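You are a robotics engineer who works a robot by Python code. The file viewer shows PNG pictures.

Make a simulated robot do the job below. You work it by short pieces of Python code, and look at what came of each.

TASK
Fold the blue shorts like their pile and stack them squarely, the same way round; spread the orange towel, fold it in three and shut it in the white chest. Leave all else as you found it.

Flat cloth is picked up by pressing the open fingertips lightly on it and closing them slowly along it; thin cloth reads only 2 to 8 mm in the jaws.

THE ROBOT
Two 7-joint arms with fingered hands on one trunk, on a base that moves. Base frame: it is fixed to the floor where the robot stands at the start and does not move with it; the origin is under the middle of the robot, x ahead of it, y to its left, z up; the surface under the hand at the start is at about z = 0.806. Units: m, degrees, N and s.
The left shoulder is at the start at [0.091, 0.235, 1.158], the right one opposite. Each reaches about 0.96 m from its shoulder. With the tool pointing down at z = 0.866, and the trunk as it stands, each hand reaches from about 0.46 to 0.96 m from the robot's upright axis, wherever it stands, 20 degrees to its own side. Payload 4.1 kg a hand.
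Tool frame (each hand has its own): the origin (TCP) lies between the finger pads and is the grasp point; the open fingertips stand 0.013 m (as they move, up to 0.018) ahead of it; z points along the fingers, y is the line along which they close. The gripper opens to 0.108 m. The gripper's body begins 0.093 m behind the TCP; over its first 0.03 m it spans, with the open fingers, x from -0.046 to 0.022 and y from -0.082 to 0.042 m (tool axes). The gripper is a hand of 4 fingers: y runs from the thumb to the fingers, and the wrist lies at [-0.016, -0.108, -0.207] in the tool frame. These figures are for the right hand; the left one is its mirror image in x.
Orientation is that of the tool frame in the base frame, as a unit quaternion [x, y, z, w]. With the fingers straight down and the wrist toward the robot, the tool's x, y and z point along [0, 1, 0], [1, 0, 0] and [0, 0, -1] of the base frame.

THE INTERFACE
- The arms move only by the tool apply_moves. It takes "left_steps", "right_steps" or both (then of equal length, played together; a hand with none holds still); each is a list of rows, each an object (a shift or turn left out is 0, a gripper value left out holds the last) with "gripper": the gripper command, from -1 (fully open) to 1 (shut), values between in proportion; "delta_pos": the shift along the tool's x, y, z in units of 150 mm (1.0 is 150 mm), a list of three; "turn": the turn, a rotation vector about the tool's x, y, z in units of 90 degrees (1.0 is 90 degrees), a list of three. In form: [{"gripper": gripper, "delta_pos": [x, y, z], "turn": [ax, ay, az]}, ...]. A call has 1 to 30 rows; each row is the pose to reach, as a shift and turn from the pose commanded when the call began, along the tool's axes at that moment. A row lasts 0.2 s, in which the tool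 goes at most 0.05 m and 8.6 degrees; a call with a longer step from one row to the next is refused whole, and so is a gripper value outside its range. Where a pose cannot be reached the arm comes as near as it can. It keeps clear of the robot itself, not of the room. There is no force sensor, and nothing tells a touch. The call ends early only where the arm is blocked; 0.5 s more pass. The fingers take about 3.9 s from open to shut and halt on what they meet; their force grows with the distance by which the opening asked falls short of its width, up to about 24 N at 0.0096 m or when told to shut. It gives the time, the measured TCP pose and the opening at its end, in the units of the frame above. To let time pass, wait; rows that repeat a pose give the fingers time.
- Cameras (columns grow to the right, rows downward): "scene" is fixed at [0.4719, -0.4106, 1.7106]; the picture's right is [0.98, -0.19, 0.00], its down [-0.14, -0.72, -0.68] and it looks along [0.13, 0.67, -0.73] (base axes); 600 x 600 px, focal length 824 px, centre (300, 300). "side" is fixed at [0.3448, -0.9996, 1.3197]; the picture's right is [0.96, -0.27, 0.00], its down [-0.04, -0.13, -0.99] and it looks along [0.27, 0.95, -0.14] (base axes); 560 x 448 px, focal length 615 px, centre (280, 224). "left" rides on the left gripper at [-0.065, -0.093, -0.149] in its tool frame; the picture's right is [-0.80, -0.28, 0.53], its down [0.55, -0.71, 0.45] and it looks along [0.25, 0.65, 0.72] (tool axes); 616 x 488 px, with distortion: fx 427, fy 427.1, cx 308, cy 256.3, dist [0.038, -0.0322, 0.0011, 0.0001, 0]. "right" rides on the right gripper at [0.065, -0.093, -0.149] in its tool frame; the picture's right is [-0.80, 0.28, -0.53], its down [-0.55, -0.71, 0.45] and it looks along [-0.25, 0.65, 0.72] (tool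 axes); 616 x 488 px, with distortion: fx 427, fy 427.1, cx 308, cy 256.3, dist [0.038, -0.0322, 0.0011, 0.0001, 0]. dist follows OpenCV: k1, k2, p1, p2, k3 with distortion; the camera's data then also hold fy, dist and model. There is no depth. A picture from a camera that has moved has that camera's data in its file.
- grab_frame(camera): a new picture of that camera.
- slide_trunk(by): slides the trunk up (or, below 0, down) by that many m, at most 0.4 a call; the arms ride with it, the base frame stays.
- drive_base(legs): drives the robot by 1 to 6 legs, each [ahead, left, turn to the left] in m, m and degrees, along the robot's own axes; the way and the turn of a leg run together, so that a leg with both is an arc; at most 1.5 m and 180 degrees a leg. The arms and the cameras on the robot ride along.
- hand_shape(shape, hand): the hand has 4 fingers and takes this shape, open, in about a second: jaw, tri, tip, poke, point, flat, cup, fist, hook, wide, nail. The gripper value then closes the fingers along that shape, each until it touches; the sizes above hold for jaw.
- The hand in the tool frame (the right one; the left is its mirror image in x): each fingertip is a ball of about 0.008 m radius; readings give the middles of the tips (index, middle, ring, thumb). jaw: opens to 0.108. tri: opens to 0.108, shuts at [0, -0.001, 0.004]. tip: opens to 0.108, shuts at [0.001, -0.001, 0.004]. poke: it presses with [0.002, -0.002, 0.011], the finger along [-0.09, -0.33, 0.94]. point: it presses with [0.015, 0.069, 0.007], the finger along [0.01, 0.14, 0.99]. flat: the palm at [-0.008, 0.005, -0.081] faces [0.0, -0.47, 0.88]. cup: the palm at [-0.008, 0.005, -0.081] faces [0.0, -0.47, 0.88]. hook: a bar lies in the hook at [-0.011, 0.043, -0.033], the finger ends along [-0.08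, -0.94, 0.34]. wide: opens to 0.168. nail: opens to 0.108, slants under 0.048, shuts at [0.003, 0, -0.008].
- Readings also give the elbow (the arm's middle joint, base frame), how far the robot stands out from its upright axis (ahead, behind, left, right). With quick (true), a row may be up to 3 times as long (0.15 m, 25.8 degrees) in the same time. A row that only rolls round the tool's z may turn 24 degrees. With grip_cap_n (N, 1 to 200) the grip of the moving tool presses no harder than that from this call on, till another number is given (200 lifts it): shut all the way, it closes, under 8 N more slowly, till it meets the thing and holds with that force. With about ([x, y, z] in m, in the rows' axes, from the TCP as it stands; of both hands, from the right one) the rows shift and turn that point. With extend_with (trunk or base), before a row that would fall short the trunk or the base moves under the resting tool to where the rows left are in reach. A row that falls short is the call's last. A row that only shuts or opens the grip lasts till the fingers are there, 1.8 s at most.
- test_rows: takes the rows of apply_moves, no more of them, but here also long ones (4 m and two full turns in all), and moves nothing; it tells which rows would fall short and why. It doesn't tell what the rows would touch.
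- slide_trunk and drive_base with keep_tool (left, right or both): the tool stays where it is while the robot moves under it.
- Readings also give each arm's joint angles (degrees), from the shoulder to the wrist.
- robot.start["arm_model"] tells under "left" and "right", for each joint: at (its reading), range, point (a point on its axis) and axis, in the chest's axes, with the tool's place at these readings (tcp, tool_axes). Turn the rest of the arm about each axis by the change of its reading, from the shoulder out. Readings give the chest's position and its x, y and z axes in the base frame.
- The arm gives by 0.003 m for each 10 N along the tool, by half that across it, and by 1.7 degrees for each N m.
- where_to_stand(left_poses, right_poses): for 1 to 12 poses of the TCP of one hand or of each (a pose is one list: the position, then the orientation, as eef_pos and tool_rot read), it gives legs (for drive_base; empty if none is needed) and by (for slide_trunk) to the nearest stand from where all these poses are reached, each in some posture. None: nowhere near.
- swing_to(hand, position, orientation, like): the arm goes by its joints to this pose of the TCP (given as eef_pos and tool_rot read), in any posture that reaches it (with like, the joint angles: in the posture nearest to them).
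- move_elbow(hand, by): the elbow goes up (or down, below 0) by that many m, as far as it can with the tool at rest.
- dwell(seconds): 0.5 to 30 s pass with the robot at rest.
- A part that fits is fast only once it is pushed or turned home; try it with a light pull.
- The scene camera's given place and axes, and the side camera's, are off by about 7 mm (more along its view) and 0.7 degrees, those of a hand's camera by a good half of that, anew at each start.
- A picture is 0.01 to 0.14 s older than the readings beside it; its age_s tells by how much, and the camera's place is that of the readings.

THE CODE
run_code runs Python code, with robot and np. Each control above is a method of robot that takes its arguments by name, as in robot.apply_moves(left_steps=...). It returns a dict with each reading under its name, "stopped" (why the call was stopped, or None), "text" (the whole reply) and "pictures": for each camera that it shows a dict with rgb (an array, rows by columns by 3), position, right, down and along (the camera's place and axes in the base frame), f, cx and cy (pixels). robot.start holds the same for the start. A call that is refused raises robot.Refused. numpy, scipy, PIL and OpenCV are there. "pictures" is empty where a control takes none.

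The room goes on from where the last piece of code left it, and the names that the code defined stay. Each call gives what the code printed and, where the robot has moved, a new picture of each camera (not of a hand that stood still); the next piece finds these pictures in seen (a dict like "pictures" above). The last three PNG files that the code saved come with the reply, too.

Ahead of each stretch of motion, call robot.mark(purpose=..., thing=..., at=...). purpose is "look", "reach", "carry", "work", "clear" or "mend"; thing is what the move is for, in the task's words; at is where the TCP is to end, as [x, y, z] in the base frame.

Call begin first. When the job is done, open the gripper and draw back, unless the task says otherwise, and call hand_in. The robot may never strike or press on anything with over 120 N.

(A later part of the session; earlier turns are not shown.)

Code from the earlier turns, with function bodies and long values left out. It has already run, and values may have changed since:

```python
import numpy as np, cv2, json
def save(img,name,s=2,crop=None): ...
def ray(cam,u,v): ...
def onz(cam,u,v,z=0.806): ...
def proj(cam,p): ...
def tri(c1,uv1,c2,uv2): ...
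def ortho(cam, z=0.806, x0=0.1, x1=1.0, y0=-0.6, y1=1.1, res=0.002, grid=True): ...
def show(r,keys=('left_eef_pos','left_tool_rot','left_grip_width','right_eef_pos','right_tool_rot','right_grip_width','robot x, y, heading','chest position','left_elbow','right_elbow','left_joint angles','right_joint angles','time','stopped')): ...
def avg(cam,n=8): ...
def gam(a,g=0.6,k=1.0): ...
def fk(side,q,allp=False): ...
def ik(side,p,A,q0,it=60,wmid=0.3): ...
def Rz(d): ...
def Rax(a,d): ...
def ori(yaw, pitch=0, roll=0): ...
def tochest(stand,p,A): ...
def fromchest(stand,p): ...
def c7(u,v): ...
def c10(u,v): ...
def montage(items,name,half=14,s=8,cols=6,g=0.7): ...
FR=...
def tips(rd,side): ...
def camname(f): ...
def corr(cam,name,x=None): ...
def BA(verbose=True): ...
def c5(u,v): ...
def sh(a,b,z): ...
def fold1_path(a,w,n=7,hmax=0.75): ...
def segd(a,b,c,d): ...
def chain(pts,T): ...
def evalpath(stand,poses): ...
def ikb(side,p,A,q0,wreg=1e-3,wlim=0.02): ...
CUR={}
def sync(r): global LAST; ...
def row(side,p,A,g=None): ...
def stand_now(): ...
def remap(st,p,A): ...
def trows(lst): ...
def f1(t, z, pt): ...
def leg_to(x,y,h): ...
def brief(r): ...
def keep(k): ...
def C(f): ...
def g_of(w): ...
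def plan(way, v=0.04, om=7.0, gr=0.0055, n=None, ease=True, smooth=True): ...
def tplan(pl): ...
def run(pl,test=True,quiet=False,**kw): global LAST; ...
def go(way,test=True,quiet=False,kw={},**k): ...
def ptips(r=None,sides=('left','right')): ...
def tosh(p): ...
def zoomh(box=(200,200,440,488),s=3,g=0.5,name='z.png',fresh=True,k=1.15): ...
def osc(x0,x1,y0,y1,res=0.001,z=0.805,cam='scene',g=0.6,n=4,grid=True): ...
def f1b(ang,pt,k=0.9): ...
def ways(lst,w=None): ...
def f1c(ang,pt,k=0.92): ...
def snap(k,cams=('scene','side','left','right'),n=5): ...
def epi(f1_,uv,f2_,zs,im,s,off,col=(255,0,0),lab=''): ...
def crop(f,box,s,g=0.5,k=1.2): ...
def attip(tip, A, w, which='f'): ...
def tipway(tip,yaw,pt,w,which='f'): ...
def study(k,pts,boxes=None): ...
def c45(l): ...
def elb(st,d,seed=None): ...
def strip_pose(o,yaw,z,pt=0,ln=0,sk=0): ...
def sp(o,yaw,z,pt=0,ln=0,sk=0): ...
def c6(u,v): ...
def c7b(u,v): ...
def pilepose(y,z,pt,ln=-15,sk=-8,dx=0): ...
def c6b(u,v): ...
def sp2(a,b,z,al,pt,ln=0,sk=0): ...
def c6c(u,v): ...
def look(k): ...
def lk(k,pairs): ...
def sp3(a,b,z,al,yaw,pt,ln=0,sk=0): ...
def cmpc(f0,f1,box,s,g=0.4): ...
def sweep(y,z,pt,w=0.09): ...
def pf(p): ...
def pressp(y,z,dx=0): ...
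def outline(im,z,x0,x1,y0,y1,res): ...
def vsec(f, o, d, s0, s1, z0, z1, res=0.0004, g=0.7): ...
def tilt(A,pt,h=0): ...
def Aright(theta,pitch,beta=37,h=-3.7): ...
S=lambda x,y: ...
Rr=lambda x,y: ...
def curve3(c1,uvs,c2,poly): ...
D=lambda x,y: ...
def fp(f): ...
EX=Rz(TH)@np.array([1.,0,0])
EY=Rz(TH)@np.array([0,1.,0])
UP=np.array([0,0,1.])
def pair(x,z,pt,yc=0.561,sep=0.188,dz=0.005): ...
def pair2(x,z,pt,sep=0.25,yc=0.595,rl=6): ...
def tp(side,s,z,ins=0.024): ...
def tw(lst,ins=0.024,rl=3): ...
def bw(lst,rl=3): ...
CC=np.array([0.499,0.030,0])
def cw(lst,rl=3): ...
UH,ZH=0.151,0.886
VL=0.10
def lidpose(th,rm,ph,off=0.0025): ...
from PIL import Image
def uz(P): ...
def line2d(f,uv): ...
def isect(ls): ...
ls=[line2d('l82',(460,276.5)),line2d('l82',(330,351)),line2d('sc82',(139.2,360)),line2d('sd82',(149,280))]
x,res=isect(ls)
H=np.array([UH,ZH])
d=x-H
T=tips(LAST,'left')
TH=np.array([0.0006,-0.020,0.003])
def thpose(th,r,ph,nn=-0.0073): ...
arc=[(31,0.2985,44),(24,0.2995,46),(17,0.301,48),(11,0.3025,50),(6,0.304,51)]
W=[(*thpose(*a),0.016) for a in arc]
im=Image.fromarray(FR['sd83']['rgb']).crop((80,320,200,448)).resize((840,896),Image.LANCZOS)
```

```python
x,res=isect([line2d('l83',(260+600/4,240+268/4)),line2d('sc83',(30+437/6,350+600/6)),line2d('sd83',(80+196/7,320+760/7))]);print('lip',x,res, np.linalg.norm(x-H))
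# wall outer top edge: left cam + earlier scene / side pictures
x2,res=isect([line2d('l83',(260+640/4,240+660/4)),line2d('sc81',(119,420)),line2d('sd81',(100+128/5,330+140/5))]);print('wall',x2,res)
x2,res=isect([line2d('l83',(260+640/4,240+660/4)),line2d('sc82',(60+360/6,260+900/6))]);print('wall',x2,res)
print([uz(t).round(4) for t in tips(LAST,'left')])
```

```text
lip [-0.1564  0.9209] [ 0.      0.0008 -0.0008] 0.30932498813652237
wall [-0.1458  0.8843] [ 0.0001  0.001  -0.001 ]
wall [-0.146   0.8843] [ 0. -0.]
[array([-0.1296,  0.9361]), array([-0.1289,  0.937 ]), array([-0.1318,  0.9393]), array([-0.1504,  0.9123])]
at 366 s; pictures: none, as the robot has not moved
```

```python
TH=np.array([0.0004,-0.0164,0.0028])
def thuz(u,z,ph):
    A=ori(-3.7,ph,0); c=CC+EX*u+EY*VL+UP*z
    return c-A@TH+np.array([0.0003,0,0.0008]),A
W=[(*thuz(-0.1535,0.899,51.4),0.016),(*thuz(-0.1550,0.887,51.8),0.016),(*thuz(-0.1555,0.880,52),0.016),(*thuz(-0.1558,0.8755,52),0.016)]
for w in W: print(w[0].round(4))
r=go({'left':W},v=0.04)
snap(84,('scene','side','left'),2)
print(ptips()); print([uz(t).round(4) for t in tips(LAST,'left')])
```

```text
[0.3606 0.1388 0.9144]
[0.359  0.1389 0.9024]
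[0.3584 0.1389 0.8954]
[0.3581 0.1389 0.8909]
rows 3
left [0.3569, 0.139, 0.8909] w 0.015 cmd-meas [ 0.0012 -0.0001  0.    ] q [24.4, 35.1, -71.4, 106.8, -58.0, -73.0, 99.7] elb [0.035, 0.491, 0.951]
right [0.2744, -0.1989, 1.0197] w 0.0532 cmd-meas [ 0.0006 -0.0011  0.0003] q [35.5, 68.3, -38.5, 143.0, 46.1, -86.4, 74.1] elb [-0.014, -0.499, 1.147]
base [-0.2333, 0.0812, -3.4] chest z 1.2432 t 367.3 stopped None
["left joints allow a turn about the tool's z of: [320.0, -100.0]"]
left tool [[-0.0089, 0.0152, 0.004], [0.01, 0.0163, 0.0039], [0.0267, 0.0162, 0.0001], [-0.0002, -0.0152, 0.0029]] z [0.9004 0.9013 0.9036 0.8772]
right tool [[0.0094, 0.0335, 0.0039], [-0.0101, 0.0348, 0.0037], [-0.0283, 0.0354, 0.0007], [-0.0035, -0.0349, 0.0028]] z [1.0149 1.0137 1.0154 1.0183]
None
[array([-0.1363,  0.9004]), array([-0.1357,  0.9013]), array([-0.1387,  0.9036]), array([-0.156 ,  0.8772])]
at 367 s; pictures: scene, left, side
```

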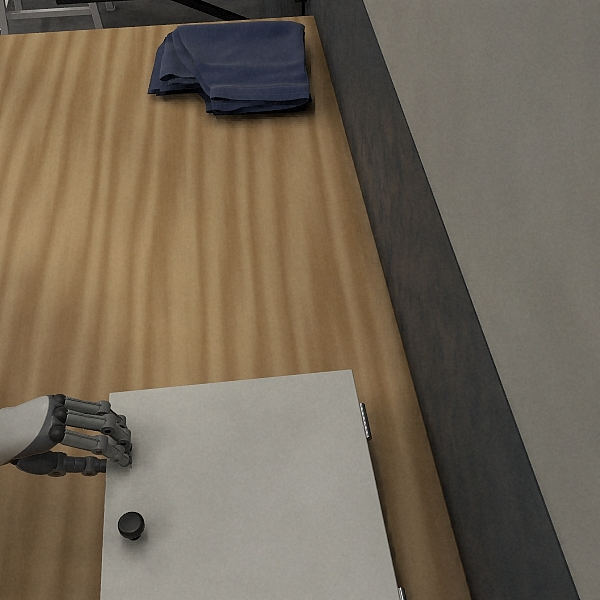

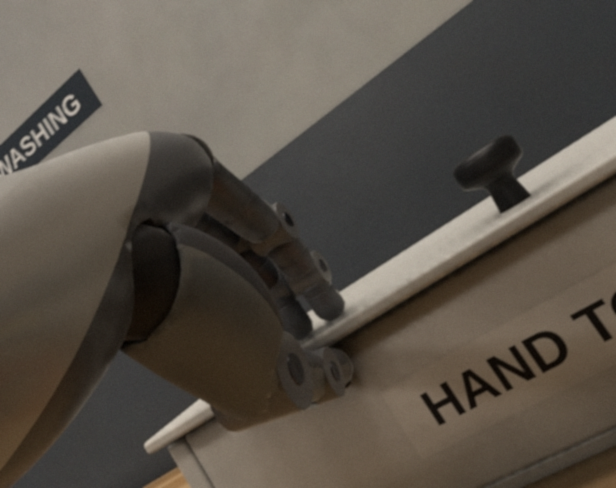

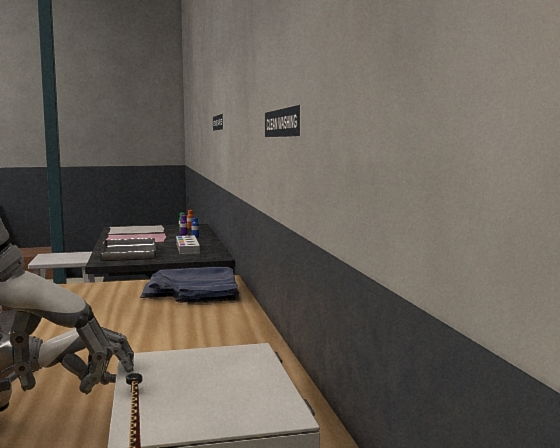

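```python
P0=CUR['left'][0].copy()
W=[(P0-EX*0.028+UP*0.002,ori(-3.7,52,0),0.032),(np.array([0.318,0.155,0.935]),ori(-3.7,45,0),0.06),(np.array([0.315,0.20,1.02]),ori(-3.7,25,0),0.108)]
print(elb(stand_now(),{'left':(W[-1][0],W[-1][1])},None) if False else '')
robot.mark(purpose="clear",thing="white chest",at=[0.315,0.20,1.02])
r=go({'left':W,'right':[(None,None,0.068),(None,None,0.085),(None,None,0.108)]},v=0.14)
snap(85,('scene','side','left','right'),2)
```

```text
rows 18
left [0.3142, 0.2001, 1.0203] w 0.1035 cmd-meas [ 0.0008 -0.0001 -0.0003] q [32.3, 43.0, -55.2, 143.0, -7.9, -98.0, 71.4] elb [0.082, 0.526, 1.011]
right [0.2745, -0.1986, 1.0197] w 0.1055 cmd-meas [ 0.0005 -0.0014  0.0003] q [35.5, 68.3, -38.5, 143.1, 46.1, -86.4, 74.1] elb [-0.014, -0.499, 1.147]
base [-0.2333, 0.0812, -3.4] chest z 1.2433 t 371.4 stopped None
["left joints allow a turn about the tool's z of: [20.0, -60.0]", "right joints allow a turn about the tool's z of: [80.0, -250.0]"]
at 371 s; pictures: scene, right, left, side
```

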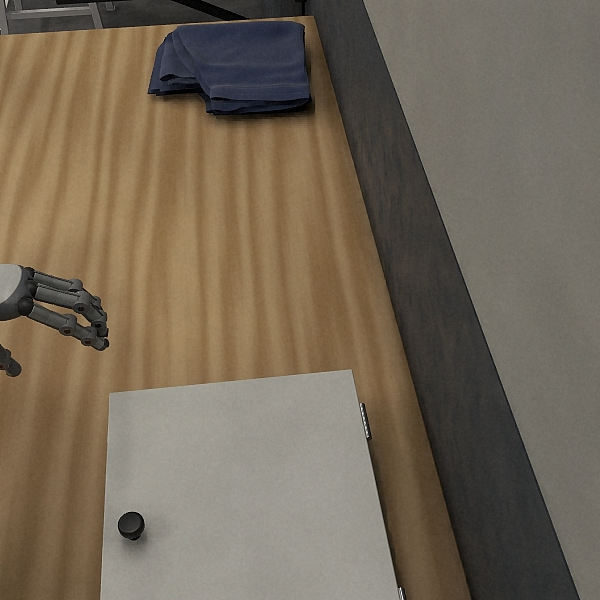

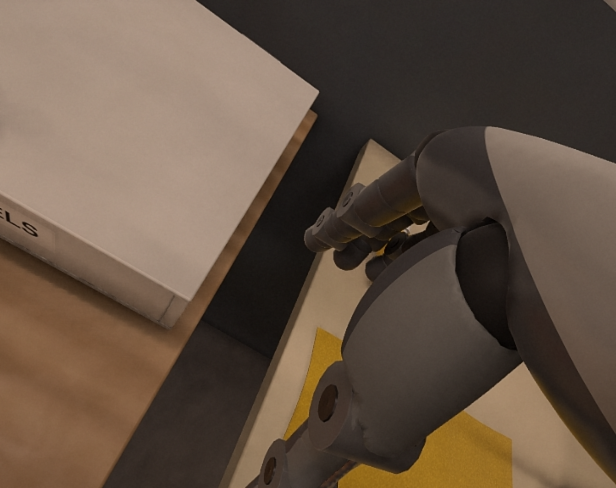

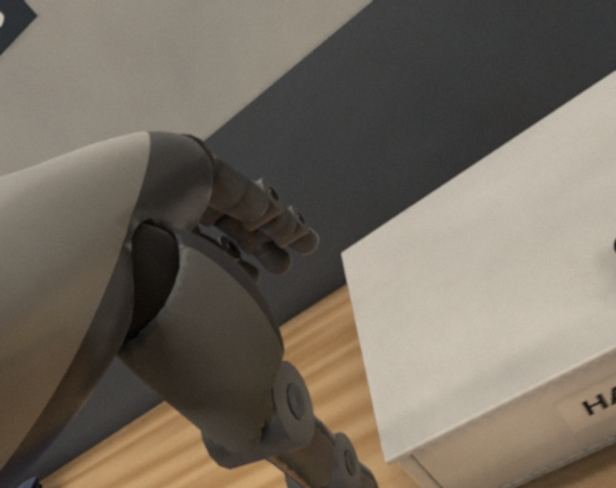

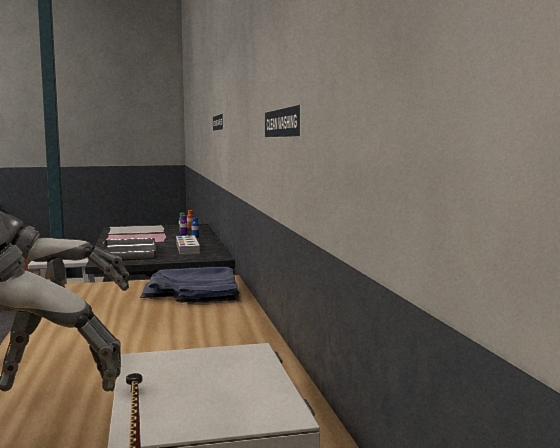

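```python
a=np.hstack([robot.start['pictures']['scene']['rgb'],FR['sc85']['rgb']]); Image.fromarray(a).save('a.png')
b=np.hstack([robot.start['pictures']['side']['rgb'],FR['sd85']['rgb']]); Image.fromarray(b).save('b.png')
Image.fromarray(gam(FR['sc85']['rgb'],0.7,1.05)).crop((130,5,330,135)).resize((1200,780),Image.LANCZOS).save('c.png')
p,e=tri(C('sc85'),(110,393),C('l85'),(386,460)); print('front left lid corner',uz(p).round(4),e)
p,e=tri(C('sc85'),(351,370),C('l85'),(342,253)); print('rear left lid corner',uz(p).round(4),e)
```

```text
front left lid corner [-0.1574  0.8933] 9.373195471426395e-05
rear left lid corner [0.1453 0.8918] 0.0007005136135805869
at 371 s; pictures: a.png, b.png, c.png
```

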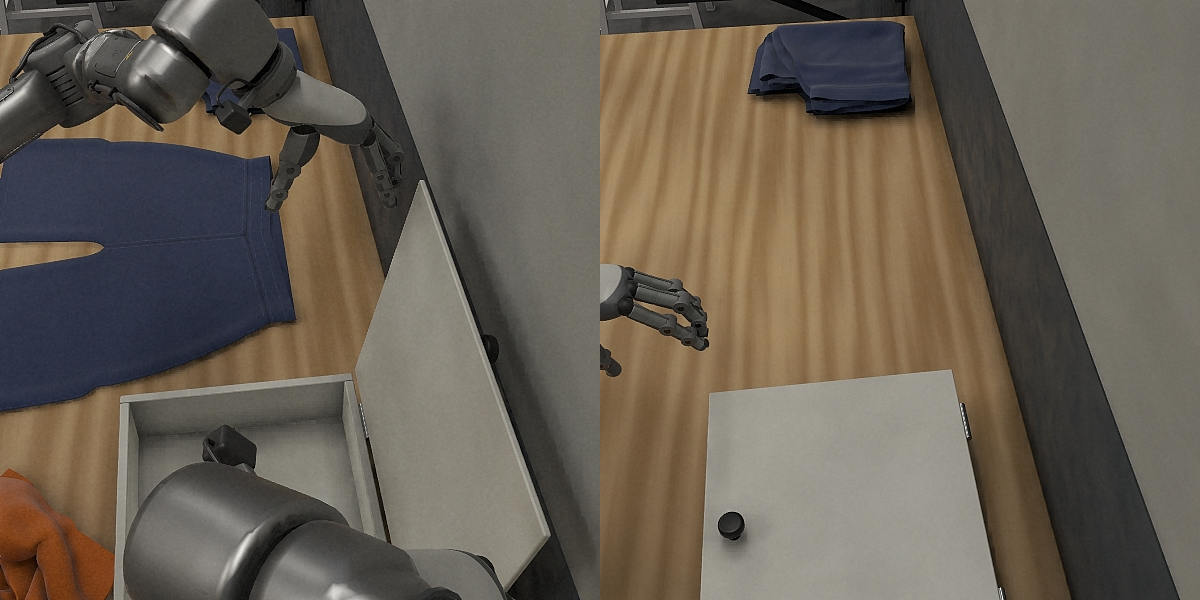

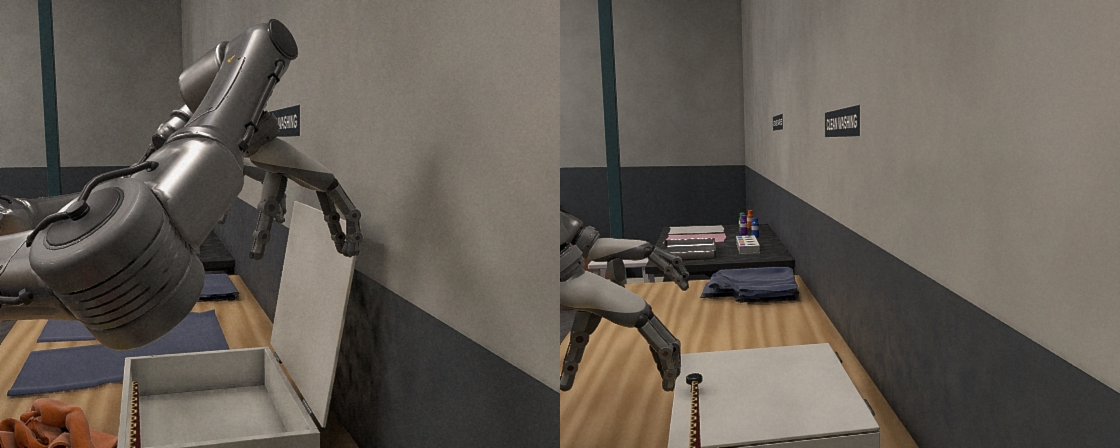

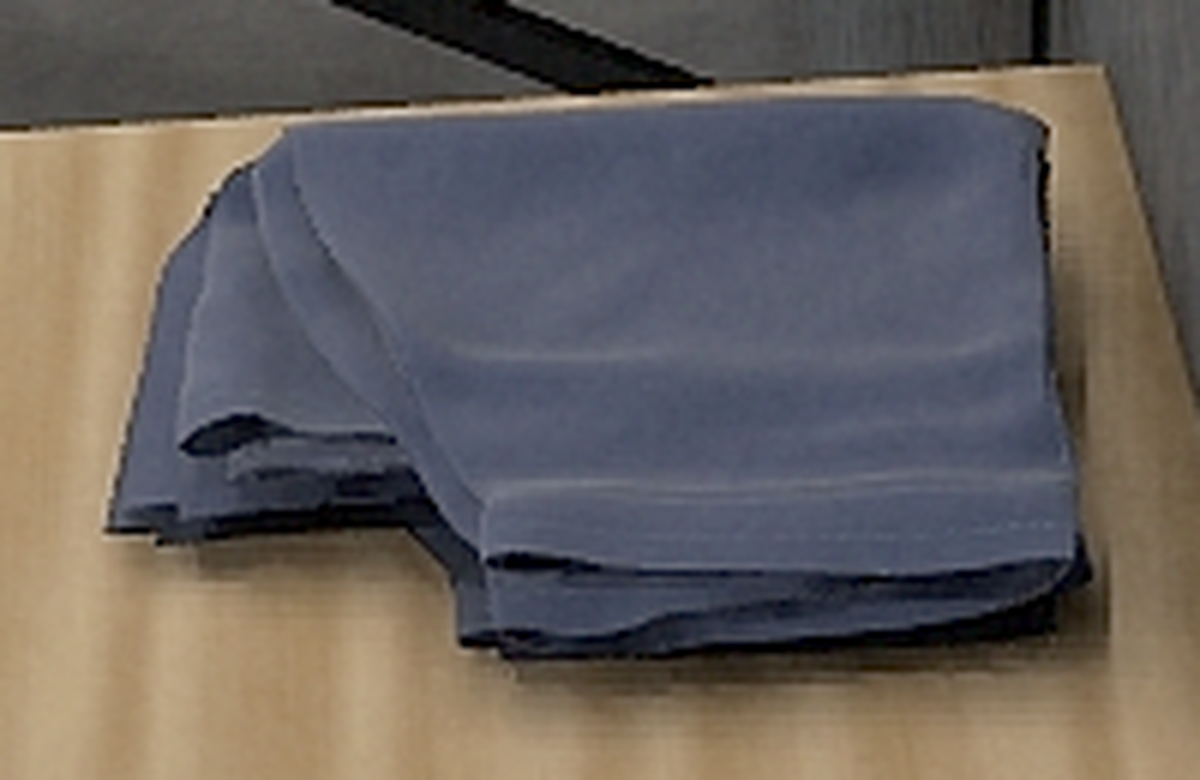

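Request:
hand_in()

```text
Handed in.
```

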